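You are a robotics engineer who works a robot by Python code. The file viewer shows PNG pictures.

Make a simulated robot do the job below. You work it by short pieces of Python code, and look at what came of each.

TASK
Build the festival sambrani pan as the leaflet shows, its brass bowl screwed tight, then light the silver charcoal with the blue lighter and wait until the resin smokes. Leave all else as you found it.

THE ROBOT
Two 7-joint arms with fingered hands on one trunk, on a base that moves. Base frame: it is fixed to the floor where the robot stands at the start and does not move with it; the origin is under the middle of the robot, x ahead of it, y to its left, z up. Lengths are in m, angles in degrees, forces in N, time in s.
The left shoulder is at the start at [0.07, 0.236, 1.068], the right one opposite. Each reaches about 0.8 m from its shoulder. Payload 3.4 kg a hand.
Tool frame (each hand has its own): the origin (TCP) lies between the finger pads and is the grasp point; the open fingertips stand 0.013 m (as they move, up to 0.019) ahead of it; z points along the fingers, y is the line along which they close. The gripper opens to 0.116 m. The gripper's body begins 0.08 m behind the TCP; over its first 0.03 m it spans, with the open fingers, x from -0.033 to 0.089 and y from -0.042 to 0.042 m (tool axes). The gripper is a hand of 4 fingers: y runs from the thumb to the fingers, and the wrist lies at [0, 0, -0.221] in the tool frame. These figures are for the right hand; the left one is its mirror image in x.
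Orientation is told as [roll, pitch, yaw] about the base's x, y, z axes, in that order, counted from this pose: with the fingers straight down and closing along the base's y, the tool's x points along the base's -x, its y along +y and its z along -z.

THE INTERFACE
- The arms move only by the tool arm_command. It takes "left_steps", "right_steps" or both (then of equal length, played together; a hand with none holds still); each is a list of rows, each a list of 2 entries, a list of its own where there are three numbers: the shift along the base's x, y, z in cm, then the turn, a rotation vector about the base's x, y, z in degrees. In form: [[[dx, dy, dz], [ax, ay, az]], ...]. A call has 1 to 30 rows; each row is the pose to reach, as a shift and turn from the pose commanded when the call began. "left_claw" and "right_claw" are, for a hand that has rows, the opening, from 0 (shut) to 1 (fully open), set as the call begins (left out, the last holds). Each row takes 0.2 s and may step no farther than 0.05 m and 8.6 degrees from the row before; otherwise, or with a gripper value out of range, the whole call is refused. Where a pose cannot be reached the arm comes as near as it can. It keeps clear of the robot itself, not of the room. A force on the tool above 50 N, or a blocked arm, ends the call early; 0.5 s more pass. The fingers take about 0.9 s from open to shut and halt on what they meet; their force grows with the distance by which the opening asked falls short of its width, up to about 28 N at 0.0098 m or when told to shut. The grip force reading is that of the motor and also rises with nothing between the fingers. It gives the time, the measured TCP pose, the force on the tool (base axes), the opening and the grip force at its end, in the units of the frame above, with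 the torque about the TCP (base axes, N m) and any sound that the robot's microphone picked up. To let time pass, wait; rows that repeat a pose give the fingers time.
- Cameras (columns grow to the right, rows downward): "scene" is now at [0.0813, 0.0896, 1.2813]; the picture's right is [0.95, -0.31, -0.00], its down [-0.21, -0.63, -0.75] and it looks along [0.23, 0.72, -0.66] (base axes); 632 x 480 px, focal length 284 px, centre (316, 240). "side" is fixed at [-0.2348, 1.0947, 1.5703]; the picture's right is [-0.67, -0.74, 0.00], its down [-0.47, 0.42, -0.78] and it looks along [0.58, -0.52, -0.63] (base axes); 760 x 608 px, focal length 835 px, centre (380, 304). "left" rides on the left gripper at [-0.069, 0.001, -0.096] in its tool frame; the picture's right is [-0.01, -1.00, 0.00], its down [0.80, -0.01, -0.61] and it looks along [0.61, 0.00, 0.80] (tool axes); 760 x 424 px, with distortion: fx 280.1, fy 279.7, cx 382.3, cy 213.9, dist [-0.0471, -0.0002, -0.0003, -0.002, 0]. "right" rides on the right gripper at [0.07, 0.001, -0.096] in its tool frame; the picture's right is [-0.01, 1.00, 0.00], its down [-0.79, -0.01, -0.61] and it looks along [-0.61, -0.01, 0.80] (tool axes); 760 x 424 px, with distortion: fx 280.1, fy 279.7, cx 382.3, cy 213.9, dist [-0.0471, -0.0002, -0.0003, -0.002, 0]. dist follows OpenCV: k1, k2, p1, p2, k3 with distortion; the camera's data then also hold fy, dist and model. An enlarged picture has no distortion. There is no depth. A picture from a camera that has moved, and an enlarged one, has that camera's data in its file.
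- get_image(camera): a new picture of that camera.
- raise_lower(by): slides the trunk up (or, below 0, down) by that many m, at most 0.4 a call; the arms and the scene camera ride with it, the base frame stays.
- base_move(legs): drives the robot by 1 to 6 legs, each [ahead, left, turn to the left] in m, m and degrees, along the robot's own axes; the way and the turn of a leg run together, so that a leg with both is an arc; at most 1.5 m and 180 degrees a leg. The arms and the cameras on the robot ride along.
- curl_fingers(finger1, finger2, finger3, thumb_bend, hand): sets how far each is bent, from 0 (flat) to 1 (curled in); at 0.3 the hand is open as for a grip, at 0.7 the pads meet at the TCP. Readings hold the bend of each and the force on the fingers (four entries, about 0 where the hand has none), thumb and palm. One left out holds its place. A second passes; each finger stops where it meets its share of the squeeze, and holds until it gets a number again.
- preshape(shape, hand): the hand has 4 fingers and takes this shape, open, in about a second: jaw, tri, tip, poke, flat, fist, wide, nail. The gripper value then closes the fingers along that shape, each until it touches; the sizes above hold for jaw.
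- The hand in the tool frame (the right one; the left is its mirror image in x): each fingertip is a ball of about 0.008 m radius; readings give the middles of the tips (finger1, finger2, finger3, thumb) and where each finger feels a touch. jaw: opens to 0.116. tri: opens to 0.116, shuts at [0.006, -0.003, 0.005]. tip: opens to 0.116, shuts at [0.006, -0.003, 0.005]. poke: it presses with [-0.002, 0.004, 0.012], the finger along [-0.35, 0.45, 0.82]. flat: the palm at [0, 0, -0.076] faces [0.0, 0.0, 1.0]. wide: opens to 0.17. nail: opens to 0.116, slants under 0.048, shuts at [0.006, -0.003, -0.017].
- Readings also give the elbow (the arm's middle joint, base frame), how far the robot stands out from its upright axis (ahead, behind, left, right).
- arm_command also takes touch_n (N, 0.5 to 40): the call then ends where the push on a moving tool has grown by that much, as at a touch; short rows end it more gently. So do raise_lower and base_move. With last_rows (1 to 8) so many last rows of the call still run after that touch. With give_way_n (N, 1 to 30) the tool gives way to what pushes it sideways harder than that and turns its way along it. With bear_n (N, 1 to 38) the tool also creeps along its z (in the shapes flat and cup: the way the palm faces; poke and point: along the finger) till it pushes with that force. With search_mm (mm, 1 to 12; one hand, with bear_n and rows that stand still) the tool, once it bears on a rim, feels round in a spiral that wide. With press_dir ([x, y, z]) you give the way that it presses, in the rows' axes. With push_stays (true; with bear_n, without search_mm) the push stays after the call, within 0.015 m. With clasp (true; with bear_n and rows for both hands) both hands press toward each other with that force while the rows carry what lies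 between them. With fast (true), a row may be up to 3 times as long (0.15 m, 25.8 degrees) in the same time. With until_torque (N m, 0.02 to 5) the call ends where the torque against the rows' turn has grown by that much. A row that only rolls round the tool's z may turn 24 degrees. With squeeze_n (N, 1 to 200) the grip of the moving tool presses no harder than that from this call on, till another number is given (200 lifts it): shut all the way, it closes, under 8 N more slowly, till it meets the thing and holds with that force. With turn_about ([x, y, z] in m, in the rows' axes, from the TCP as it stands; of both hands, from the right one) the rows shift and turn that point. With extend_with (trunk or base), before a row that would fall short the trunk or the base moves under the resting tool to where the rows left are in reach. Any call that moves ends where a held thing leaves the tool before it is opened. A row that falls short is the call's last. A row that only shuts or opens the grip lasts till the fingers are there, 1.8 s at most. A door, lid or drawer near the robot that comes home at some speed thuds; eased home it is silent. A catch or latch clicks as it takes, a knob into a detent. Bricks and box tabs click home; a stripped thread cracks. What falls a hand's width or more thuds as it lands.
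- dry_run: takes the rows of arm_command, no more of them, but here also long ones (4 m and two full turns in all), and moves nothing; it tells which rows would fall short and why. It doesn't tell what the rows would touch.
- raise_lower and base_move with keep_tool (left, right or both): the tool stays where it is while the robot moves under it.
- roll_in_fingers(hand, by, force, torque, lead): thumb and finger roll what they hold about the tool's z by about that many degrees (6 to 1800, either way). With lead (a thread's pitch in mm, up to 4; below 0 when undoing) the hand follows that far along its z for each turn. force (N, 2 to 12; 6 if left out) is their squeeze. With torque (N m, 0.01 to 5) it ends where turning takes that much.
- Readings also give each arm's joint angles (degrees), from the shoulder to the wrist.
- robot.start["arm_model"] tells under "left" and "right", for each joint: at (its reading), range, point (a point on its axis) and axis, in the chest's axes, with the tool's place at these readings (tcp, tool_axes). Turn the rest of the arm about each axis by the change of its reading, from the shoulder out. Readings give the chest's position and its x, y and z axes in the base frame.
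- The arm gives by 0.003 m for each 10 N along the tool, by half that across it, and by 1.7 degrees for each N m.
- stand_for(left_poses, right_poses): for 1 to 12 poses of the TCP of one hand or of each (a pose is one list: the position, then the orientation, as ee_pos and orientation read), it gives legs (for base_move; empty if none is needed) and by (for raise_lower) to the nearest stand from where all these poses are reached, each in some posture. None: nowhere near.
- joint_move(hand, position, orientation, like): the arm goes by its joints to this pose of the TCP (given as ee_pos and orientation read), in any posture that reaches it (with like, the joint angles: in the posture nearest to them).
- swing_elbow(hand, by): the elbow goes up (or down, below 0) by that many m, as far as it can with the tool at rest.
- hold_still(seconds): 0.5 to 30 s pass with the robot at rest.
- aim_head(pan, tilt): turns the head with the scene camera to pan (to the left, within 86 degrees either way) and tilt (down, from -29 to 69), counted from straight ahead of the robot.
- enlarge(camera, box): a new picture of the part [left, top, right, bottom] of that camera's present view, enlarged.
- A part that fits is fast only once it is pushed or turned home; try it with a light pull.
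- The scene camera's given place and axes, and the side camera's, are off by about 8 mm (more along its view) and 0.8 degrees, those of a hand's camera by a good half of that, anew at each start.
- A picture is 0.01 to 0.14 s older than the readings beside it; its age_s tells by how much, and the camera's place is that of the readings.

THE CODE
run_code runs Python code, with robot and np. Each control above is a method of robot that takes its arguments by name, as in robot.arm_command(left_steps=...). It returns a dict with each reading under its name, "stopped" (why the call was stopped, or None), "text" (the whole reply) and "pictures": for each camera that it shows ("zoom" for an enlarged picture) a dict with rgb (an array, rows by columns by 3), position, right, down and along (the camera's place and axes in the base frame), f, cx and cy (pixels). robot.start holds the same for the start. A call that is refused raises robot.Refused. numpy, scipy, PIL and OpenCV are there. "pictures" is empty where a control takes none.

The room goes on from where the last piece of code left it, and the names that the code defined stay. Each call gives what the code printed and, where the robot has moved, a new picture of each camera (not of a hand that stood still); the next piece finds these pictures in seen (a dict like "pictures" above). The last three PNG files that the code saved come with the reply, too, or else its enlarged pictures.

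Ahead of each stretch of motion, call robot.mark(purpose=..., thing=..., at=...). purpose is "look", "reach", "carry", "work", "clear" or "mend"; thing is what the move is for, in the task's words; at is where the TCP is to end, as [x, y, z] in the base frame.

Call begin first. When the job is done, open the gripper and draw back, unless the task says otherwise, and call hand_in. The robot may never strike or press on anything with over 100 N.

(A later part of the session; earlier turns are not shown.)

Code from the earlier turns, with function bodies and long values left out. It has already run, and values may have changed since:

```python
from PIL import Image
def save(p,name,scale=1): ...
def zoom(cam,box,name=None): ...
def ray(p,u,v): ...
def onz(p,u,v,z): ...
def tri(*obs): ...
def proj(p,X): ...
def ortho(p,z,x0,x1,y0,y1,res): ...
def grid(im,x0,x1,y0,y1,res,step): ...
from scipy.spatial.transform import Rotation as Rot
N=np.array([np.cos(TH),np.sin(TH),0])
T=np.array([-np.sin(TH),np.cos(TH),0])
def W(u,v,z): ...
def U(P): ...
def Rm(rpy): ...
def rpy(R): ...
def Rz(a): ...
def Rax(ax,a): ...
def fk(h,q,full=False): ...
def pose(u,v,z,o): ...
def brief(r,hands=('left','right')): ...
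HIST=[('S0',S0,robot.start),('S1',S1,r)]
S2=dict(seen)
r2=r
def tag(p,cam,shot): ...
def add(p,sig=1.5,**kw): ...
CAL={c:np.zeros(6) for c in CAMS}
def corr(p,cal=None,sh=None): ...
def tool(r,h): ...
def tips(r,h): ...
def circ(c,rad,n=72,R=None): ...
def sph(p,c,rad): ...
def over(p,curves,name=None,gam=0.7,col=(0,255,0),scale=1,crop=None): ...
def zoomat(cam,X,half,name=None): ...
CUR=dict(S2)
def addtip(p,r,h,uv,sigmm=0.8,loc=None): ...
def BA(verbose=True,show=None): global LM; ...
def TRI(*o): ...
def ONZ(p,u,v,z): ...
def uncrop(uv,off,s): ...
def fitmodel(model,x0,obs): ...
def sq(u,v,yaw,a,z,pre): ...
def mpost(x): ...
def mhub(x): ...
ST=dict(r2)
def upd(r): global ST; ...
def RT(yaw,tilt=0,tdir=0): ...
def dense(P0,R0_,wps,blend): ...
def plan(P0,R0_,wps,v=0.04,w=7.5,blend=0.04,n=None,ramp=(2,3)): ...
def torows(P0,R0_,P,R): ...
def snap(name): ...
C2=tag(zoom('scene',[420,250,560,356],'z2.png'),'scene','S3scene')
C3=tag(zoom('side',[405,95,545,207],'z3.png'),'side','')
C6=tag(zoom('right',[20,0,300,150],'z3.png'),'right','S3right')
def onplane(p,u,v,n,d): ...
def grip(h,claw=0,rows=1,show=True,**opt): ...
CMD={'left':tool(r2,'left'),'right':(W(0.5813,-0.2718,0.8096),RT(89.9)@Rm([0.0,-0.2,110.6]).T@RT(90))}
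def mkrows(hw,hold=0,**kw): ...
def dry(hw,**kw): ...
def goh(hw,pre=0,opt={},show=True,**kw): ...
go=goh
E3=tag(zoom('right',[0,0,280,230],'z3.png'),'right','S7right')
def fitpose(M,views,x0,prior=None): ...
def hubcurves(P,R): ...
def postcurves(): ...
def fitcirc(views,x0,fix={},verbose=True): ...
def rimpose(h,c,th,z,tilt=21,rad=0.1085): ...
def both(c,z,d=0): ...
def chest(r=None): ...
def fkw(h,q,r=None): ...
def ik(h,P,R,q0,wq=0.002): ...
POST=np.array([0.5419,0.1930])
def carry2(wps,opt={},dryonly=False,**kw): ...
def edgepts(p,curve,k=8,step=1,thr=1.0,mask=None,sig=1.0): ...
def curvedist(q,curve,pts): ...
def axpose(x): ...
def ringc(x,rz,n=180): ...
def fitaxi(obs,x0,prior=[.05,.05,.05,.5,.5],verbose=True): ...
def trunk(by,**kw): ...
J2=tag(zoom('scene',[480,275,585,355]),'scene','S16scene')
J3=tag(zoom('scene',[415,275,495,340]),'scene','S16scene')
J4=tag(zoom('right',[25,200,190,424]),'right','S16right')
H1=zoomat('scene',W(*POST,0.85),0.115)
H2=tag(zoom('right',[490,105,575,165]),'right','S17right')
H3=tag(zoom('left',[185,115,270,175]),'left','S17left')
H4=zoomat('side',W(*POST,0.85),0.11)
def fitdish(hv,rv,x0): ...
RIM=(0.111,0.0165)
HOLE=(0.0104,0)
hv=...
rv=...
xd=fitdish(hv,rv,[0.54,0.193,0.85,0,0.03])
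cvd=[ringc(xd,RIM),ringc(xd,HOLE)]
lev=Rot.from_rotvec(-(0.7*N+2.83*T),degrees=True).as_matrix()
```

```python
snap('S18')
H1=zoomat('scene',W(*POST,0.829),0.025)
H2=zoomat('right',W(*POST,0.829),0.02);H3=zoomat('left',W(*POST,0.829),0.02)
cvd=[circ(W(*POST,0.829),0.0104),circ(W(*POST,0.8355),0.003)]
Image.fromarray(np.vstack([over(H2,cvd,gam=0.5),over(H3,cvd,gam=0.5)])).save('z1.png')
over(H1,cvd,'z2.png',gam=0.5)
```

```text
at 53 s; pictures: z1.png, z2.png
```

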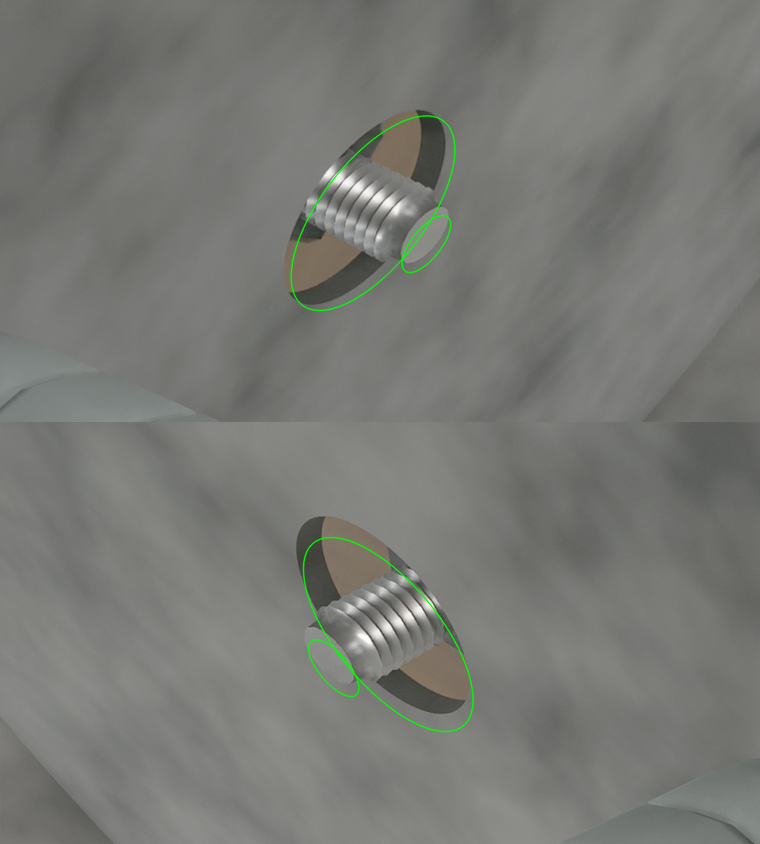

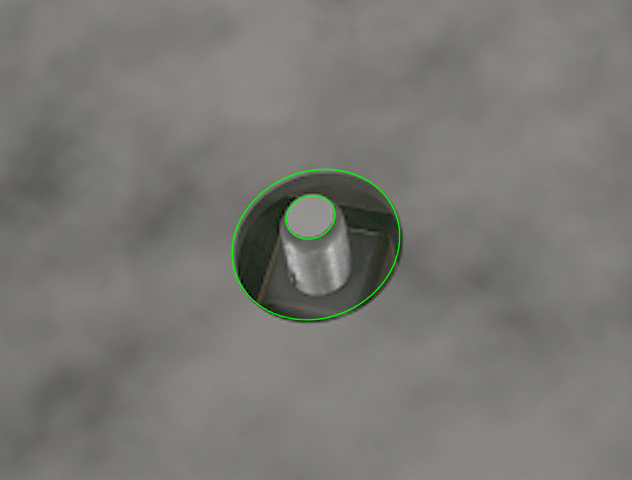

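```python
r=carry2([(W(POST[0]+0.0004,POST[1]+0.0002,0.825),None),(W(POST[0]+0.0004,POST[1]+0.0002,0.8045),None)],v=0.004,blend=0.002,opt=dict(touch_n=4))
```

```text
t 54.8 stopped: None base [0.1301, 0.0803, 20.7] chest z 1.1349
  left U [0.501  0.2895 0.8207] rpy [27.1, 5.5, -136.2] F [0.2, -4.2, 1.0] Tq [-0.28, 0.07, 0.07] w 0.0018 gf 28.4 ff [27.3, 24.8, 29.2, 0.0, 20.1, 0.0] q [62.0, 96.7, -89.6, 135.5, 81.4, -42.3, -31.4]
  right U [0.4425 0.1539 0.8204] rpy [27.4, -5.1, -49.7] F [-1.2, 4.3, -0.2] Tq [0.23, 0.05, 0.04] w 0.0019 gf 28.4 ff [25.5, 24.8, 26.6, 0.1, 22.4, 0.1] q [70.7, -8.0, -102.8, 109.9, 42.4, -97.1, 98.5]
  >> ["left joints allow a turn about the tool's z of: [140.0, -200.0]", "right joints allow a turn about the tool's z of: [110.0, -200.0]"]
    left off [ 0.4 -1.1 -1.3] [[-0.0192, 0.0035, 0.0039], [0.0192, 0.0023, 0.0047], [0.0181, -0.0016, 0.0031], [-0.0183, 0.0009, 0.002]]
    right off [1.5 0.9 0.8] [[0.0187, 0.0056, 0.0038], [-0.0199, 0.0048, 0.0047], [-0.0174, 0.0012, 0.0018], [0.0178, 0.0017, 0.0011]]
at 55 s; pictures: scene, right, left, side
```

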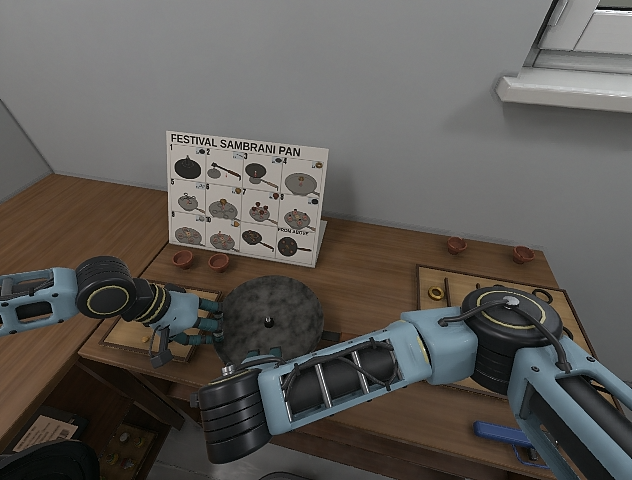

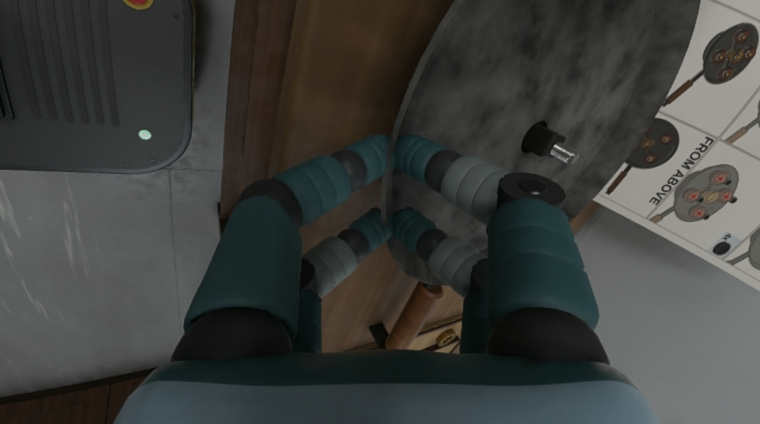

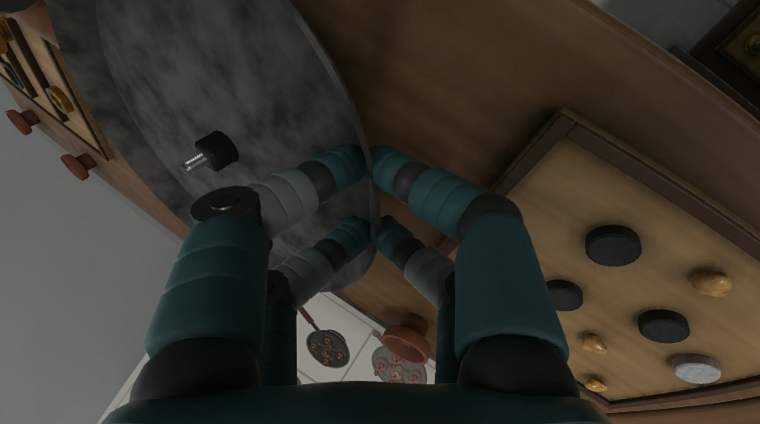

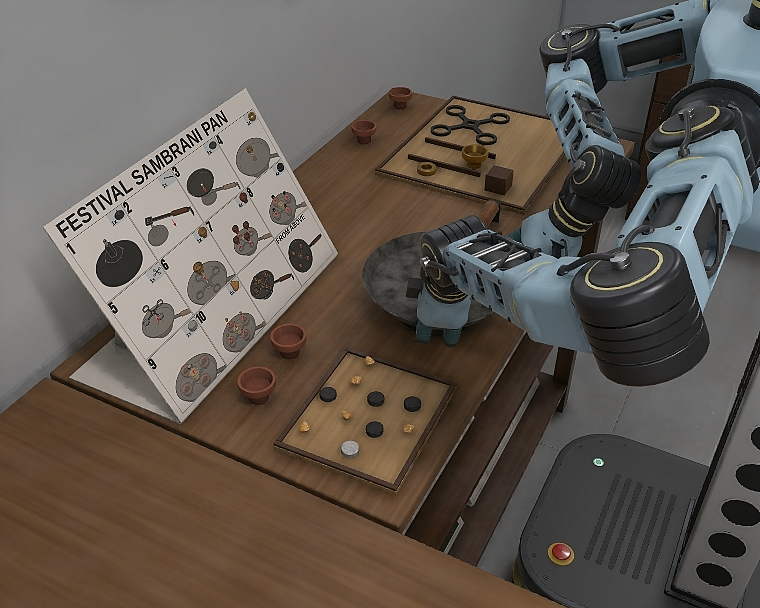

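```python
snap('S19')
wl={}
for h in CMD:
    P,R=CMD[h];wl[h]=[(P-0.055*R[:,2],None)]
P,R=CMD['left'];e=P-W(*POST,P[2]);e/=np.linalg.norm(e)
wl['left']=[(P-0.04*R[:,2],None),(P-0.05*R[:,2]+0.04*e,None)]
dry(wl)
robot.mark(purpose='clear',thing='dish',at=wl['left'][-1][0].tolist())
r=go(wl,pre=2,opt=dict(left_claw=0.2,right_claw=0.2),v=0.02,blend=0.015)
over(J3,[],'z1.png');over(J4,[],'z2.png');over(J2,[],'z3.png')
```

```text
5 rows: ["right hand would fall short: row 5 (row 5: the arm would meet the robot's body; short by 0.005 m and 0.0 degrees; the last pose is in reach with the trunk moved by 0.1 m; with extend_with the robot looks for a place from which the rows are in reach)"] []
t 58.1 stopped: None base [0.1301, 0.0802, 20.7] chest z 1.1348
  left U [0.4734 0.344  0.8661] rpy [26.7, 5.9, -136.2] F [0.2, -0.2, -0.1] Tq [0.03, 0.03, 0.01] w 0.0229 gf 0.0 ff [0.0, 0.0, 0.0, 0.0, 0.0, 0.1] q [64.9, 112.6, -86.0, 138.1, 98.8, -46.8, -50.1]
  right U [0.4187 0.1491 0.8647] rpy [27.2, -5.6, -49.5] F [-0.2, 0.5, -0.2] Tq [0.01, -0.01, 0.06] w 0.0247 gf 0.1 ff [0.1, 0.0, 0.1, 0.1, 0.0, 0.1] q [72.1, -9.9, -97.5, 115.1, 46.6, -105.3, 100.1]
  >> ["right hand out of reach, approached as far as the arm can: row 8 (row 8: the arm would meet the robot's body; short by 0.003 m and 0.0 degrees)", "left joints allow a turn about the tool's z of: [120.0, -220.0]", "right joints allow a turn about the tool's z of: [80.0, -270.0]"]
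   off mm [ 1.7 -2.3 -0.3] deg [0.1 0.2 0.1] tips [[-0.0189, 0.0206, 0.005], [0.0187, 0.0191, 0.005], [0.0191, -0.0198, 0.0047], [-0.0192, -0.0181, 0.0049]] touch None
   off mm [ 3.   0.1 -3.5] deg [-0.1  0.1  0.4] tips [[0.0198, 0.02, 0.0044], [-0.0187, 0.0199, 0.0054], [-0.0189, -0.0182, 0.0041], [0.0182, -0.0201, 0.0043]] touch None
at 58 s; pictures: scene, right, left, side, z1.png, z2.png, z3.png
```

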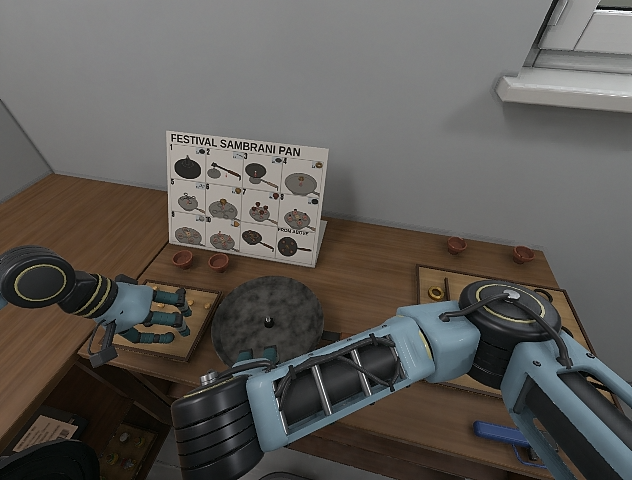

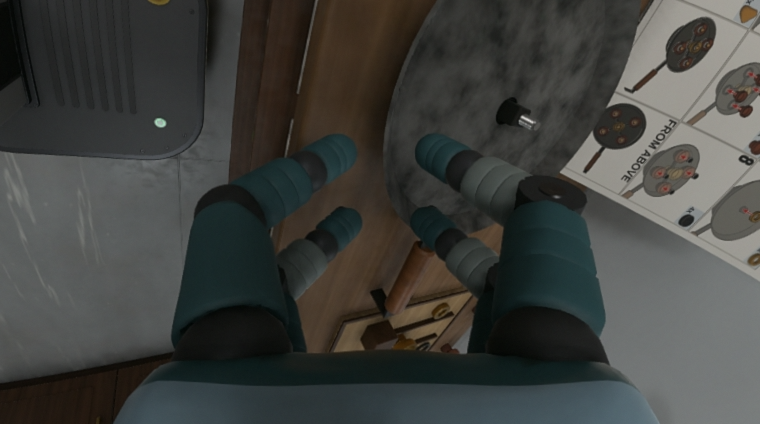

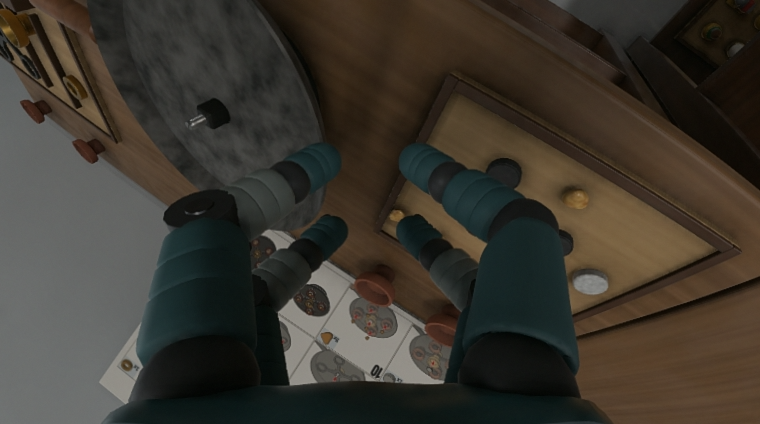

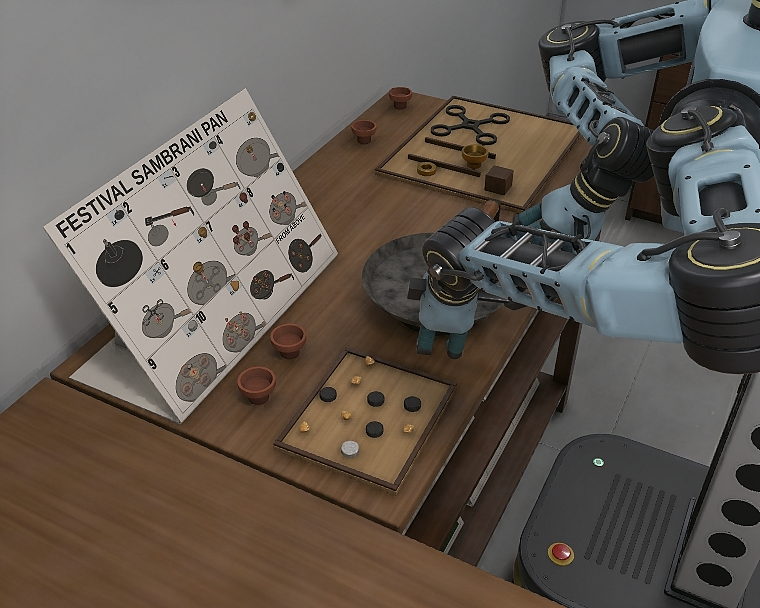

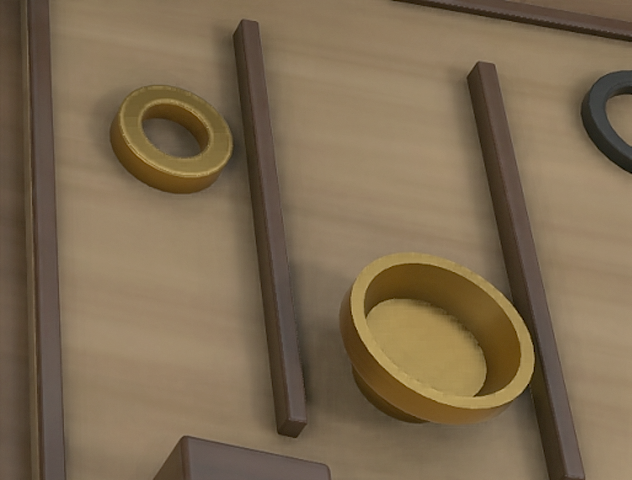

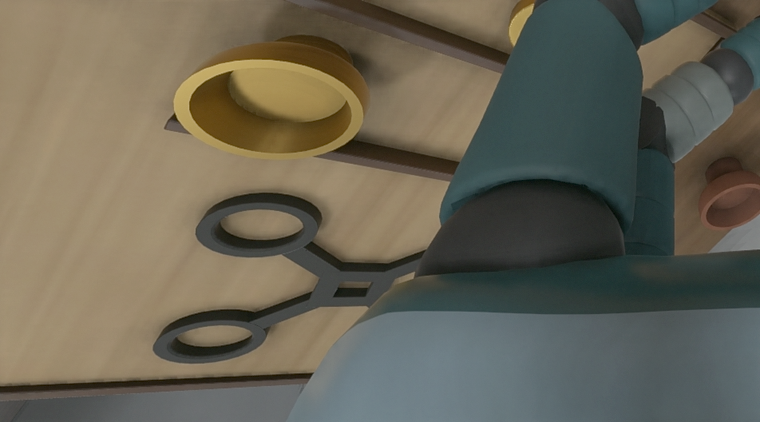

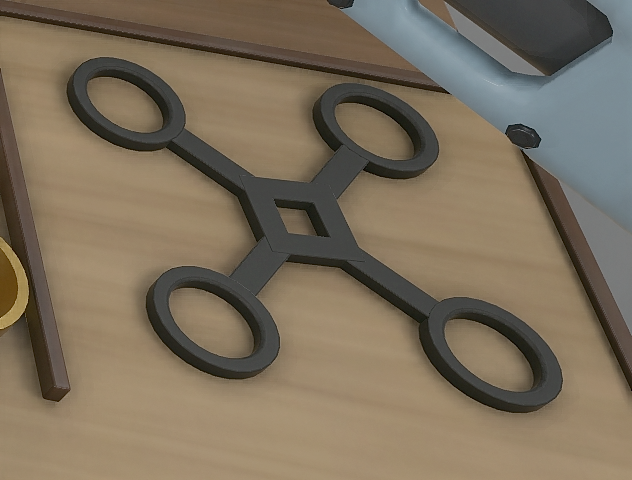

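```python
snap('S20')
def autocirc(pics,x,k=4,fix={},it=2,thr=2.0):
    for i in range(it):
        x=fitcirc([(p,e) for p in pics for e in [edgepts(p,circ(W(*x[:3]),x[3],60),k=k,thr=thr)] if len(e)>3],x,fix,verbose=i==it-1)
    return x
sp=fitcirc([(J3,[(118,115),(160,84),(233,143),(190,176)]),(C3,[(66,388),(169,386),(117,364),(117,411)])],[0.7255,-0.1613,0.7775,0.017])
sp=autocirc([J3,C3,C2],sp,k=3)
spi=fitcirc([(J3,[(141,118),(213,137),(186,158)]),(C3,[(86,386),(147,386)])],[*sp[:3],0.0105],fix=dict(u=sp[0],v=sp[1],z=sp[2]))
spb=fitcirc([(J3,[(180,193),(110,132)]),(C3,[(118,440)])],[*sp[:2],0.767,sp[3]],fix=dict(u=sp[0],v=sp[1],r=sp[3]))
bw=fitcirc([(J3,[(350,300),(412,252),(535,358),(470,409)]),(C3,[(308,304),(453,303),(380,268),(380,338)]),(J4,[(173,103),(364,113),(255,59),(280,160)])],[0.656,-0.227,0.7956,0.025])
bw=autocirc([J3,C3,J4],bw,k=3)
print('bowl foot');bf=fitcirc([(C3,[(335,378),(414,378),(375,400)]),(J4,[(305,35)]),(J3,[(415,421)])],[*bw[:2],0.767,0.014],fix=dict(u=bw[0],v=bw[1]))
print('bowl floor');bi=fitcirc([(J3,[(400,299),(486,365)]),(C3,[(378,311)]),(J4,[(229,80),(295,122)])],[*bw[:2],0.785,0.017],fix=dict(u=bw[0],v=bw[1]))
rg={}
for k,x0,vs in [('fl',[0.769,-0.322],[(J2,[(67,92),(107,57),(186,118)]),(C3,[(139,186),(250,186),(194,159)]),(C6,[(145,130),(303,279)])]),('nl',[0.673,-0.331],[(J2,[(280,338),(192,266)]),(C3,[(385,234),(499,233),(442,205)]),(C6,[(516,110),(633,241)])])]:
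    rg[k]=fitcirc(vs,x0+[0.772,0.022])
SPD={}
for k,(i,j) in dict(nl=(-1,1),nr=(-1,-1),fr=(1,-1),fl=(1,1)).items(): SPD['h'+k]=np.array([i*0.0075,j*0.0075,0])
Ps,Rs=fitpose(SPD,[(J2,dict(hfl=(273,198),hfr=(316,203),hnr=(330,237),hnl=(286,233))),(E3,dict(hfr=(241,195),hnr=(289,190),hnl=(321,239),hfl=(277,246))),(C3,dict(hfl=(331,154),hfr=(344,140),hnr=(382,146),hnl=(370,160)))],[0.725,-0.374,0.772,0,0,0.1],prior=[1,1,1,.002,.002,1])
print('rail',ONZ(J3,241,20,0.775),ONZ(J3,258,22,0.775),ONZ(J3,306,422,0.775),TRI((J3,250,21),(C3,20,320)),TRI((J3,486,63),(C3,113,230)))
K1_=zoomat('left',W(*POST,0.825),0.025);K2_=zoomat('right',W(*POST,0.825),0.025);K3_=zoomat('scene',W(*POST,0.825),0.025)
Image.fromarray(np.vstack([over(p,postcurves()[1:],gam=0.5) for p in (K1_,K2_)])).save('z1.png');over(K3_,postcurves()[1:],'z2.png',gam=0.5)
cv2_=[circ(W(*x[:3]),x[3]) for x in (sp,spi,spb,bw,bf,bi,rg['fl'],rg['nl'])]
over(C3,cv2_,'z3.png')
```

```text
circle [ 0.7259 -0.1627  0.7763  0.0178] sd [0.48 0.49 0.69 0.23] rms 0.93
circle [ 0.7261 -0.1628  0.7758  0.0179] sd [0.14 0.13 0.16 0.06] rms 0.52
circle [ 0.7261 -0.1628  0.7758  0.011 ] sd [0.29] rms 0.87
circle [ 0.7261 -0.1628  0.7662  0.0179] sd [0.48] rms 0.16
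circle [ 0.6567 -0.2268  0.7952  0.0252] sd [0.4  0.43 0.66 0.22] rms 2.1
circle [ 0.6561 -0.2262  0.7965  0.025 ] sd [0.12 0.13 0.18 0.05] rms 0.65
bowl foot
circle [ 0.6561 -0.2262  0.7662  0.014 ] sd [0.59 0.44] rms 2.15
bowl floor
circle [ 0.6561 -0.2262  0.7842  0.0164] sd [0.65 0.38] rms 1.87
circle [ 0.7676 -0.3199  0.7705  0.0214] sd [0.52 0.55 1.2  0.64] rms 1.29
circle [ 0.6719 -0.3287  0.7718  0.0211] sd [0.41 0.42 0.71 0.41] rms 0.73
pose [ 0.7238 -0.3721  0.7725] rot [0.01 0.   4.24] sd [0.2  0.16 0.24] [0.11 0.11 0.81] rms 0.99
rail [ 0.7779 -0.1884  0.775 ] [ 0.7783 -0.194   0.775 ] [ 0.6295 -0.193   0.775 ] (array([ 0.7776, -0.1911,  0.7757]), [0.1, 0.1]) (array([ 0.7768, -0.2667,  0.776 ]), [0.0, 0.0])
at 58 s; pictures: z1.png, z2.png, z3.png
```

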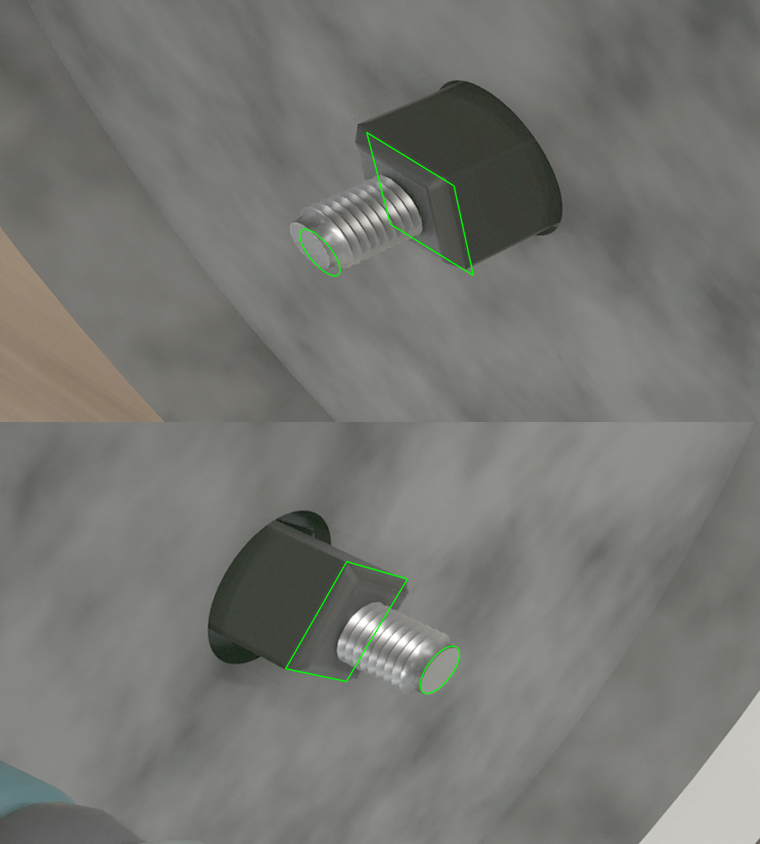

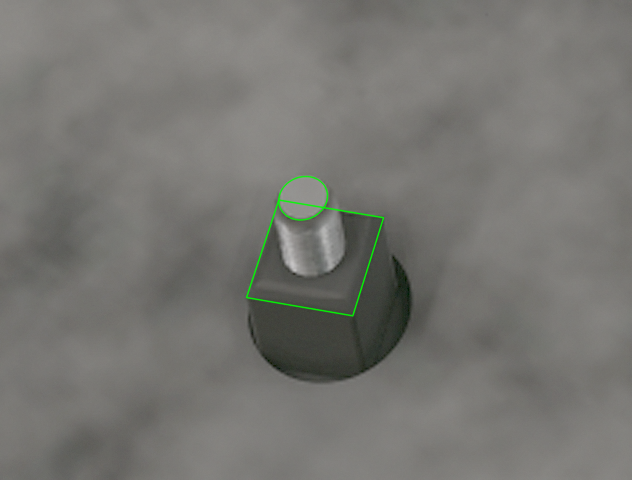

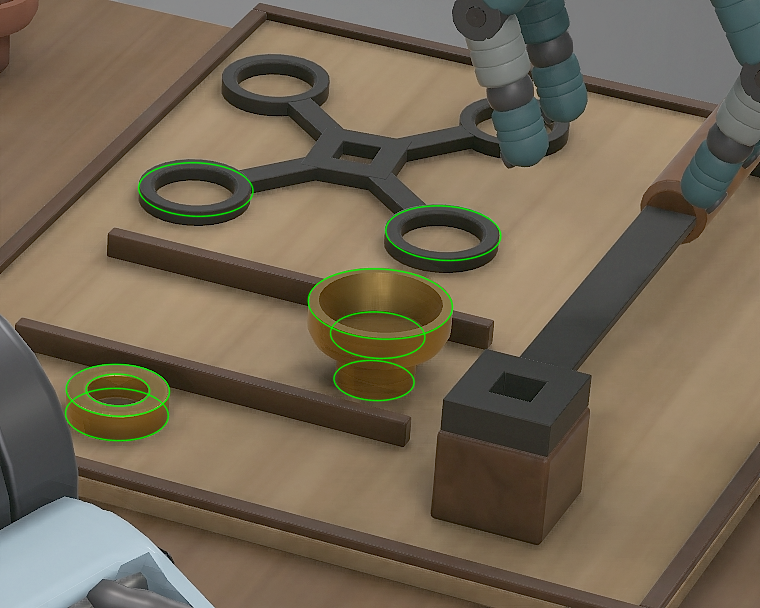

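```python
SPC=np.array([0.7261,-0.1628])
hw={'right':[(W(0.56,0.0,0.885),RT(-80,12,10)),(W(SPC[0],SPC[1]-0.004,0.835),RT(-90))]}
dry({'right':hw['right']+[(W(SPC[0],SPC[1]-0.004,0.776),None)]})
robot.mark(purpose='reach',thing='brass spacer ring',at=W(*SPC,0.777).tolist())
r=go(hw)
r=upd(robot.preshape(shape='tri',hand='right'));brief(r,['right']);print(r['right_fingertips'],r['right_bend'])
```

```text
15 rows: ['every row is in reach'] []
t 61.4 stopped: None base [0.1301, 0.0802, 20.7] chest z 1.1331
  right U [ 0.7288 -0.1675  0.8302] rpy [-0.2, 0.3, -69.7] F [0.5, 0.3, 0.7] Tq [-0.02, -0.02, 0.02] w 0.0247 gf 0.1 ff [0.0, 0.1, 0.1, 0.1, 0.0, 0.1] q [75.5, 30.7, -80.3, 66.5, 78.0, -86.8, 35.3]
  >> ["right joints allow a turn about the tool's z of: [140.0, -200.0]"]
   off mm [ 2.7 -0.7 -4.8] deg [ 0.3  0.2 -0.1] tips [[0.0198, 0.02, 0.0044], [-0.0187, 0.0199, 0.0054], [-0.0191, -0.0202, 0.0046], [0.0182, -0.0201, 0.0043]] touch None
t 62.3 stopped: None base [0.1301, 0.0803, 20.7] chest z 1.1331
  right U [ 0.729  -0.1671  0.8306] rpy [-0.1, 0.2, -69.7] F [0.4, -0.8, 0.5] Tq [-0.01, -0.01, -0.02] w 0.115 gf 0.0 ff [0.0, 0.0, 0.0, 0.0, 0.0, 0.0] q [75.5, 30.7, -80.3, 66.6, 77.9, -86.8, 35.5]
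[[0.0186, 0.0637, 0.0054], [-0.0189, 0.0642, 0.0051], [-0.0194, -0.0645, 0.0052], [0.0185, -0.0651, 0.0046]] [0.31, 0.31, 0.31, 0.3]
at 62 s; pictures: scene, right, side
```

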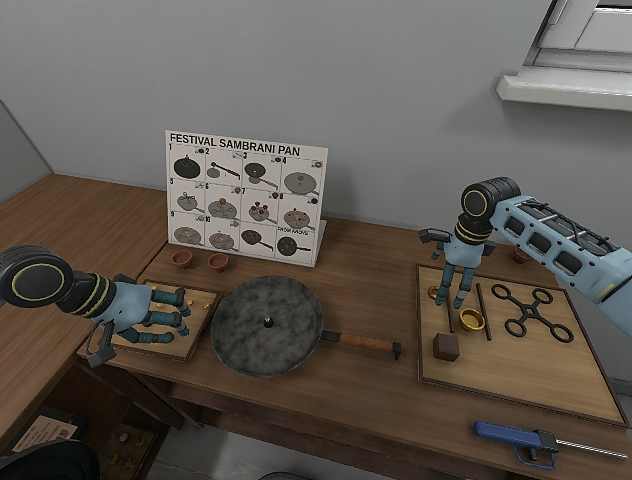

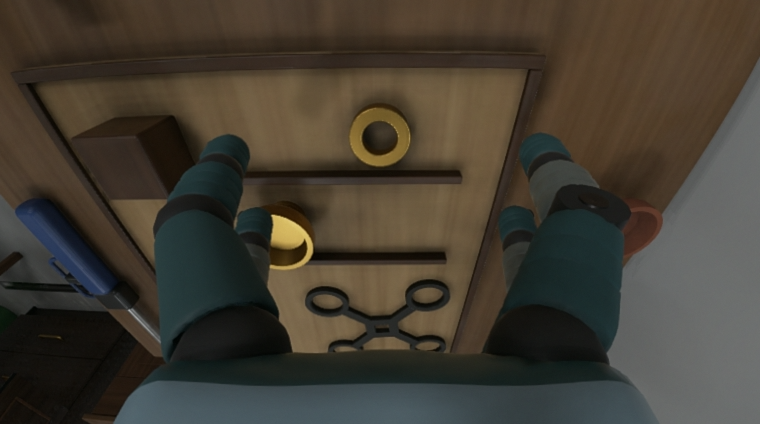

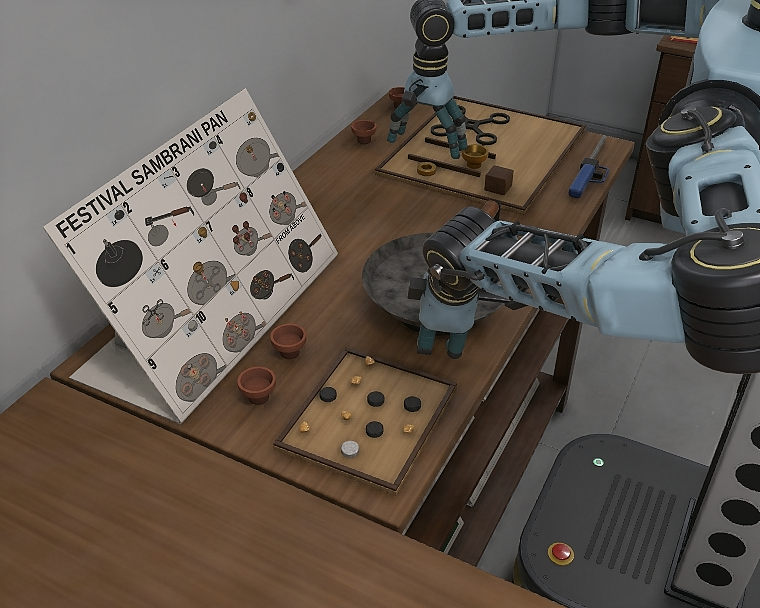

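```python
snap('S21')
L1=zoomat('right',W(*SPC,0.776),0.03)
sp=autocirc([L1],sp,k=12,fix=dict(z=0.776,r=0.018),it=3)
CMD['right']=(CMD['right'][0]+W(0.003,0,-0.0035),CMD['right'][1])
r=go({'right':[(W(SPC[0],SPC[1]-0.004,0.80),RT(-90))]},opt=dict(right_claw=0.43),v=0.012)
print(r['right_bend'])
```

```text
circle [ 0.7256 -0.1617  0.776   0.018 ] sd [0.14 0.08] rms 2.68
t 63.9 stopped: None base [0.1301, 0.0803, 20.7] chest z 1.1331
  right U [ 0.7255 -0.1666  0.8002] rpy [-0.1, 0.2, -69.7] F [-0.1, 0.2, 0.6] Tq [0.02, -0.03, -0.01] w 0.0466 gf 0.0 ff [0.0, 0.0, 0.0, 0.1, 0.0, 0.0] q [72.3, 30.0, -80.9, 65.3, 76.2, -83.5, 35.1]
  >> ["right joints allow a turn about the tool's z of: [140.0, -200.0]"]
   off mm [-0.6  0.2  0.2] deg [ 0.2  0.1 -0.1] tips [[0.0184, 0.0308, 0.0048], [-0.0192, 0.031, 0.0052], [-0.0189, -0.0308, 0.0041], [0.0194, -0.0304, 0.0032]] touch None
[0.54, 0.54, 0.54, 0.54]
at 64 s; pictures: scene, right, side, 187_zoom.png
```

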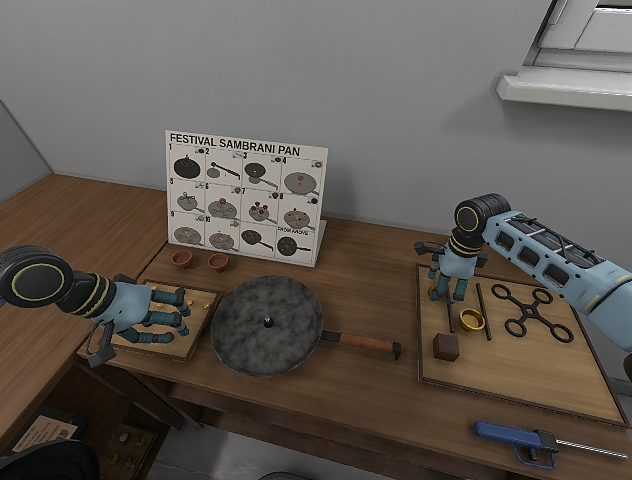

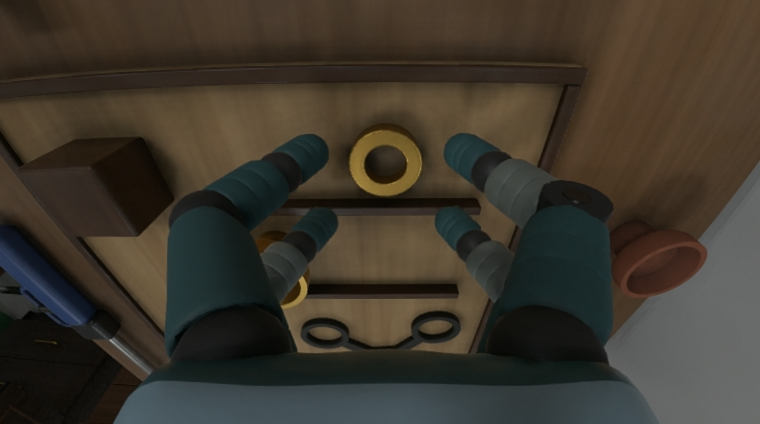

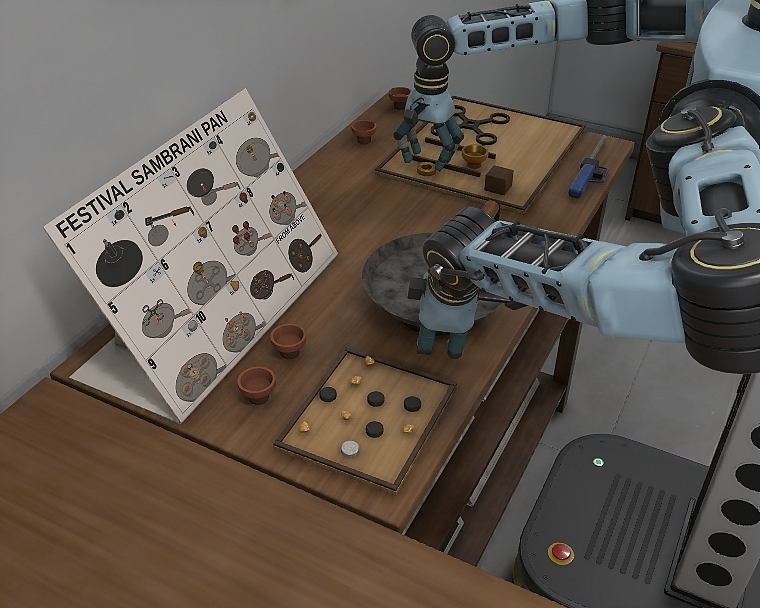

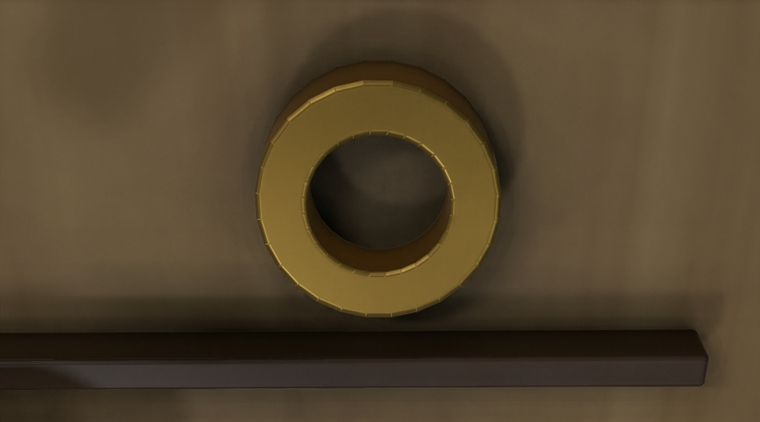

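```python
snap('S22')
SPC=np.array([0.7258,-0.1622])
r=go({'right':[(W(SPC[0]+0.0005,SPC[1]+0.003,0.787),None),(W(SPC[0]+0.0005,SPC[1]+0.003,0.7775),None)]},opt=dict(touch_n=2.5),v=0.004,blend=0.003)
```

```text
t 66.1 stopped: stopped in row 9 (right hand): the force on the tool changed by as much as was asked; the commanded pose now lies on the row's line, as far along as the tool got base [0.1301, 0.0802, 20.7] chest z 1.133
  right U [ 0.7274 -0.1579  0.7818] rpy [-0.1, 0.2, -69.7] F [-0.1, 0.3, -0.6] Tq [-0.03, -0.02, 0.01] w 0.05 gf 0.1 ff [0.1, 0.0, 0.0, 0.1, 0.0, 0.0] q [70.8, 27.8, -81.2, 62.7, 75.2, -81.8, 35.0]
  >> ["right joints allow a turn about the tool's z of: [140.0, -200.0]", "stopped in row 9 (right hand): the force on the tool changed by as much as was asked; the commanded pose now lies on the row's line, as far along as the tool got"]
   off mm [1.1 1.3 4.3] deg [ 0.2  0.1 -0.1] tips [[0.0186, 0.0326, 0.0049], [-0.0191, 0.0329, 0.0045], [-0.0188, -0.0328, 0.0045], [0.0187, -0.0337, 0.0041]] touch None
at 66 s; pictures: scene, right, side
```

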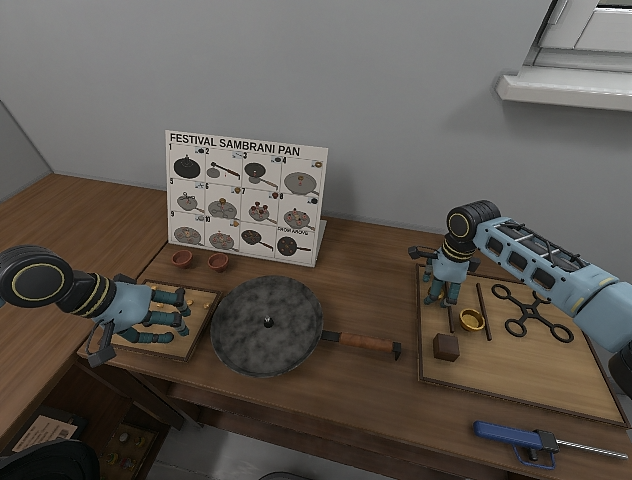

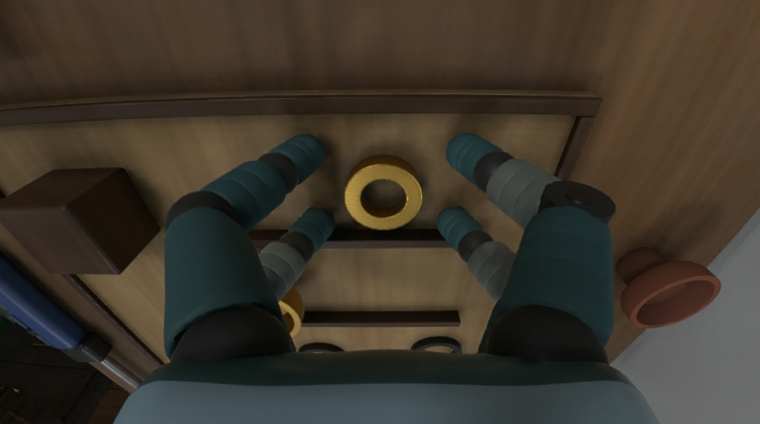

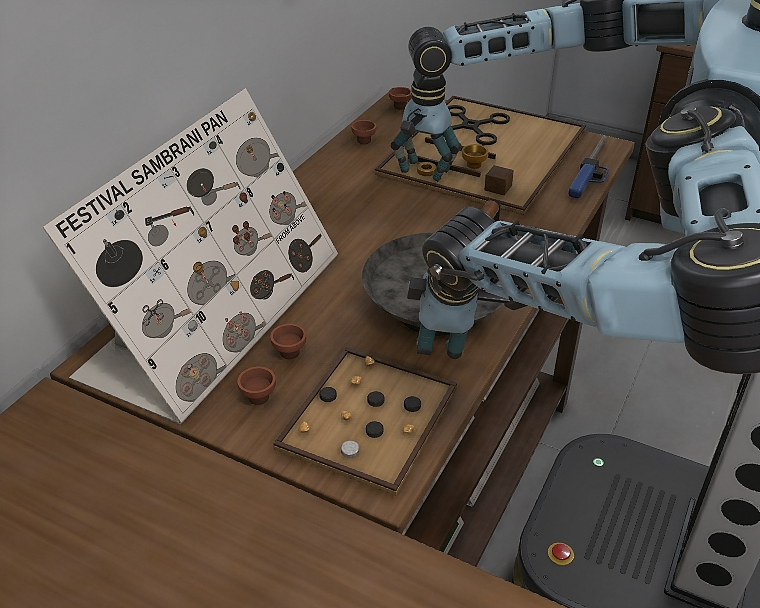

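```python
snap('S23')
p=zoomat('side',W(*SPC,0.78),0.035);over(p,[sph(p,c,0.008) for c in tips(ST,'right')]+[circ(W(*SPC,0.776),0.018),circ(W(*SPC,0.766),0.018)],'z1.png',gam=0.55)
L2=zoomat('right',W(*SPC,0.776),0.03);over(L2,[sph(L2,c,0.008) for c in tips(ST,'right')]+[circ(W(*SPC,0.776),0.018),circ(W(*SPC,0.766),0.018)],'z2.png',gam=0.55)
```

```text
at 66 s; pictures: z1.png, z2.png
```

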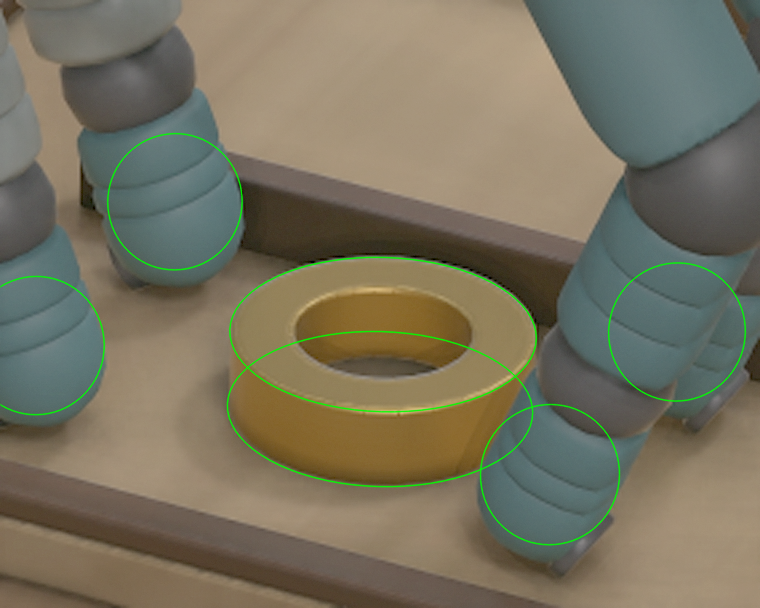

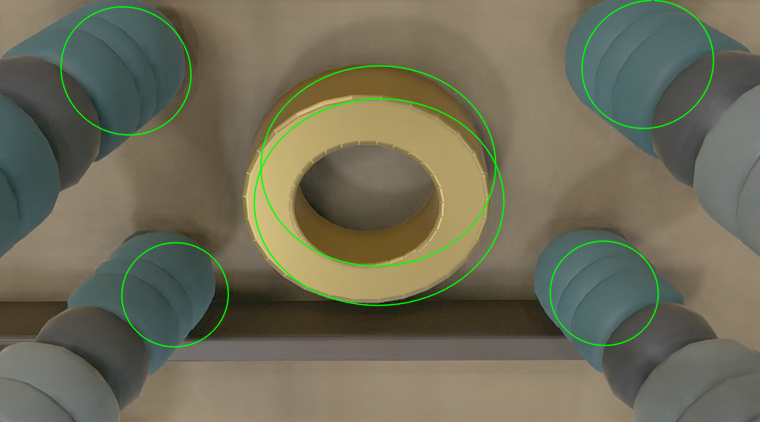

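```python
for nm,S,rr in HIST[2:]:
    if S['right']['shot']==nm+'right':
        P,R=tool(rr,'right');p=S['right'];M=np.stack([p['right'],p['down'],p['along']],1)
        print(nm,np.round(R.T@(p['position']-P)*1e3,1),np.round(R.T@p['along'],3),np.round(R.T@p['right'],3))
P,R=tool(ST,'right')
for p in (L2,):print('zoom',np.round(R.T@(p['position']-P)*1e3,1),np.round(R.T@p['along'],3),np.round(R.T@p['right'],3),p['f'],p['cx'],p['cy'])
rr=robot.get_image(camera='right');print(rr.keys());print(rr['text'])
```

```text
S2 [ 69.4   1.5 -96.8] [-0.607 -0.006  0.794] [-0.01  1.   -0.  ]
S3 [ 68.3   0.9 -96.8] [-0.606 -0.007  0.796] [-0.012  1.    -0.001]
S4 [ 69.    0.9 -97. ] [-0.609 -0.005  0.793] [-0.009  1.     0.   ]
S5 [ 67.1   1.8 -96.1] [-0.604 -0.005  0.797] [-0.01   1.    -0.001]
S6 [ 69.2   0.6 -96.5] [-0.605 -0.005  0.796] [-0.01   1.    -0.002]
S7 [ 67.5   0.7 -95.9] [-0.605 -0.005  0.796] [-0.009  1.    -0.001]
S8 [ 68.6   0.6 -96.1] [-0.605 -0.006  0.796] [-0.01  1.   -0.  ]
S9 [ 70.6  -0.8 -96.6] [-0.609 -0.005  0.793] [-0.009  1.    -0.001]
S10 [ 68.2   0.  -95.6] [-0.608 -0.005  0.794] [-0.009  1.    -0.001]
S11 [ 67.6   0.6 -97.4] [-0.606 -0.005  0.795] [-0.007  1.     0.001]
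S12 [ 70.7   0.1 -95.2] [-0.608 -0.005  0.794] [-0.008  1.     0.   ]
S13 [ 70.3   1.1 -97. ] [-0.607 -0.007  0.795] [-0.009  1.     0.002]
S14 [ 69.4   0.4 -95.9] [-0.606 -0.005  0.795] [-0.009  1.     0.   ]
S15 [ 69.6   1.3 -96.9] [-0.604 -0.005  0.797] [-0.007  1.     0.002]
S16 [ 70.6   2.5 -95.2] [-0.604 -0.004  0.797] [-0.008  1.    -0.   ]
S17 [ 70.1   2.  -96.1] [-0.607 -0.004  0.795] [-0.008  1.    -0.001]
S18 [ 69.4   0.9 -94. ] [-0.607 -0.005  0.795] [-0.01   1.    -0.001]
S19 [ 69.2   1.4 -97.4] [-0.608 -0.005  0.794] [-0.008  1.    -0.001]
S20 [ 69.8   1.6 -94.4] [-0.608 -0.007  0.794] [-0.011  1.    -0.   ]
S21 [ 69.7   1.3 -96.7] [-0.605 -0.006  0.796] [-0.011  1.    -0.001]
S22 [ 70.8   0.7 -95.2] [-0.606 -0.003  0.796] [-0.009  1.    -0.003]
S23 [ 69.6  -0.9 -96.3] [-0.607 -0.004  0.795] [-0.01   1.    -0.002]
zoom [ 69.6  -0.9 -96.3] [-0.607 -0.004  0.795] [-0.01   1.    -0.002] 881.1 363.5 252.0
dict_keys(['stopped', 'text', 'taken', 'pictures'])
taken
at 66 s; pictures: none, as the robot has not moved
```

```python
CAL['fix']=np.zeros(6);MOUNT={}
for h in ('left','right'):
    q=corr(S2[h]);P,R=tool(r2,h);MOUNT[h]=(R.T@(q['position']-P),R.T@np.stack([q['right'],q['down'],q['along']],1))
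def hfix(p,h,pose=None):
    P,R=pose or CMD[h];q=dict(p);q['cam']='fix';q['shot']='none'
    q['position']=P+R@MOUNT[h][0];q['right'],q['down'],q['along']=(R@MOUNT[h][1]).T
    return q
def hzoom(h,X,half,pose=None):
    base=hfix(CUR[h],h,pose);uv=proj(base,X)[0];dist=(np.array(X)-base['position'])@base['along'];hh=half*base['f']/dist;w=hh*760/424
    box=[max(0,uv[0]-w),max(0,uv[1]-hh),min(760,uv[0]+w),min(424,uv[1]+hh)]
    return hfix(zoom(h,[int(round(b)) for b in box]),h,pose)
q=hfix(L2,'right');over(q,[sph(q,c,0.008) for c in tips(ST,'right')]+[circ(W(*SPC,0.776),0.018),circ(W(*SPC,0.766),0.018)],'z1.png',gam=0.55)
def shut(h,sq=200,wait=3,**opt):
    r=upd(robot.arm_command(**{h+'_steps':[[[0,0,0],[0,0,0]]]*wait,h+'_claw':0},squeeze_n=sq,**opt));brief(r,[h]);print('   tips',r[h+'_fingertips'],'touch',r.get(h+'_touch'));return r
r=go({'right':[(CMD['right'][0]+W(-0.001,-0.001,-0.001),RT(-90))]},n=1,hold=3,opt=dict(right_claw=0,squeeze_n=10))
```

```text
t 67.5 stopped: None base [0.1301, 0.0803, 20.7] chest z 1.1331
  right U [ 0.7259 -0.1594  0.7822] rpy [0.4, -0.2, -69.4] F [1.3, -0.6, 3.6] Tq [0.06, -0.07, -0.03] w 0.0202 gf 0.0 ff [2.0, 1.5, 0.6, 0.1, 0.0, 0.1] q [70.8, 28.3, -81.3, 63.6, 74.8, -81.8, 35.1]
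  >> ["right joints allow a turn about the tool's z of: [140.0, -200.0]"]
   off mm [-0.5 -0.5  1.4] deg [-0.2 -0.4  0.2] tips [[0.0186, 0.019, 0.0048], [-0.0187, 0.0176, 0.0053], [-0.0195, -0.0181, 0.0044], [0.0193, -0.0173, 0.0038]] touch [[0.0187, 0.0207, 0.0137], [-0.0166, 0.0175, 0.0124], [-0.0151, -0.018, 0.0106], None]
at 68 s; pictures: scene, right, side, z1.png
```

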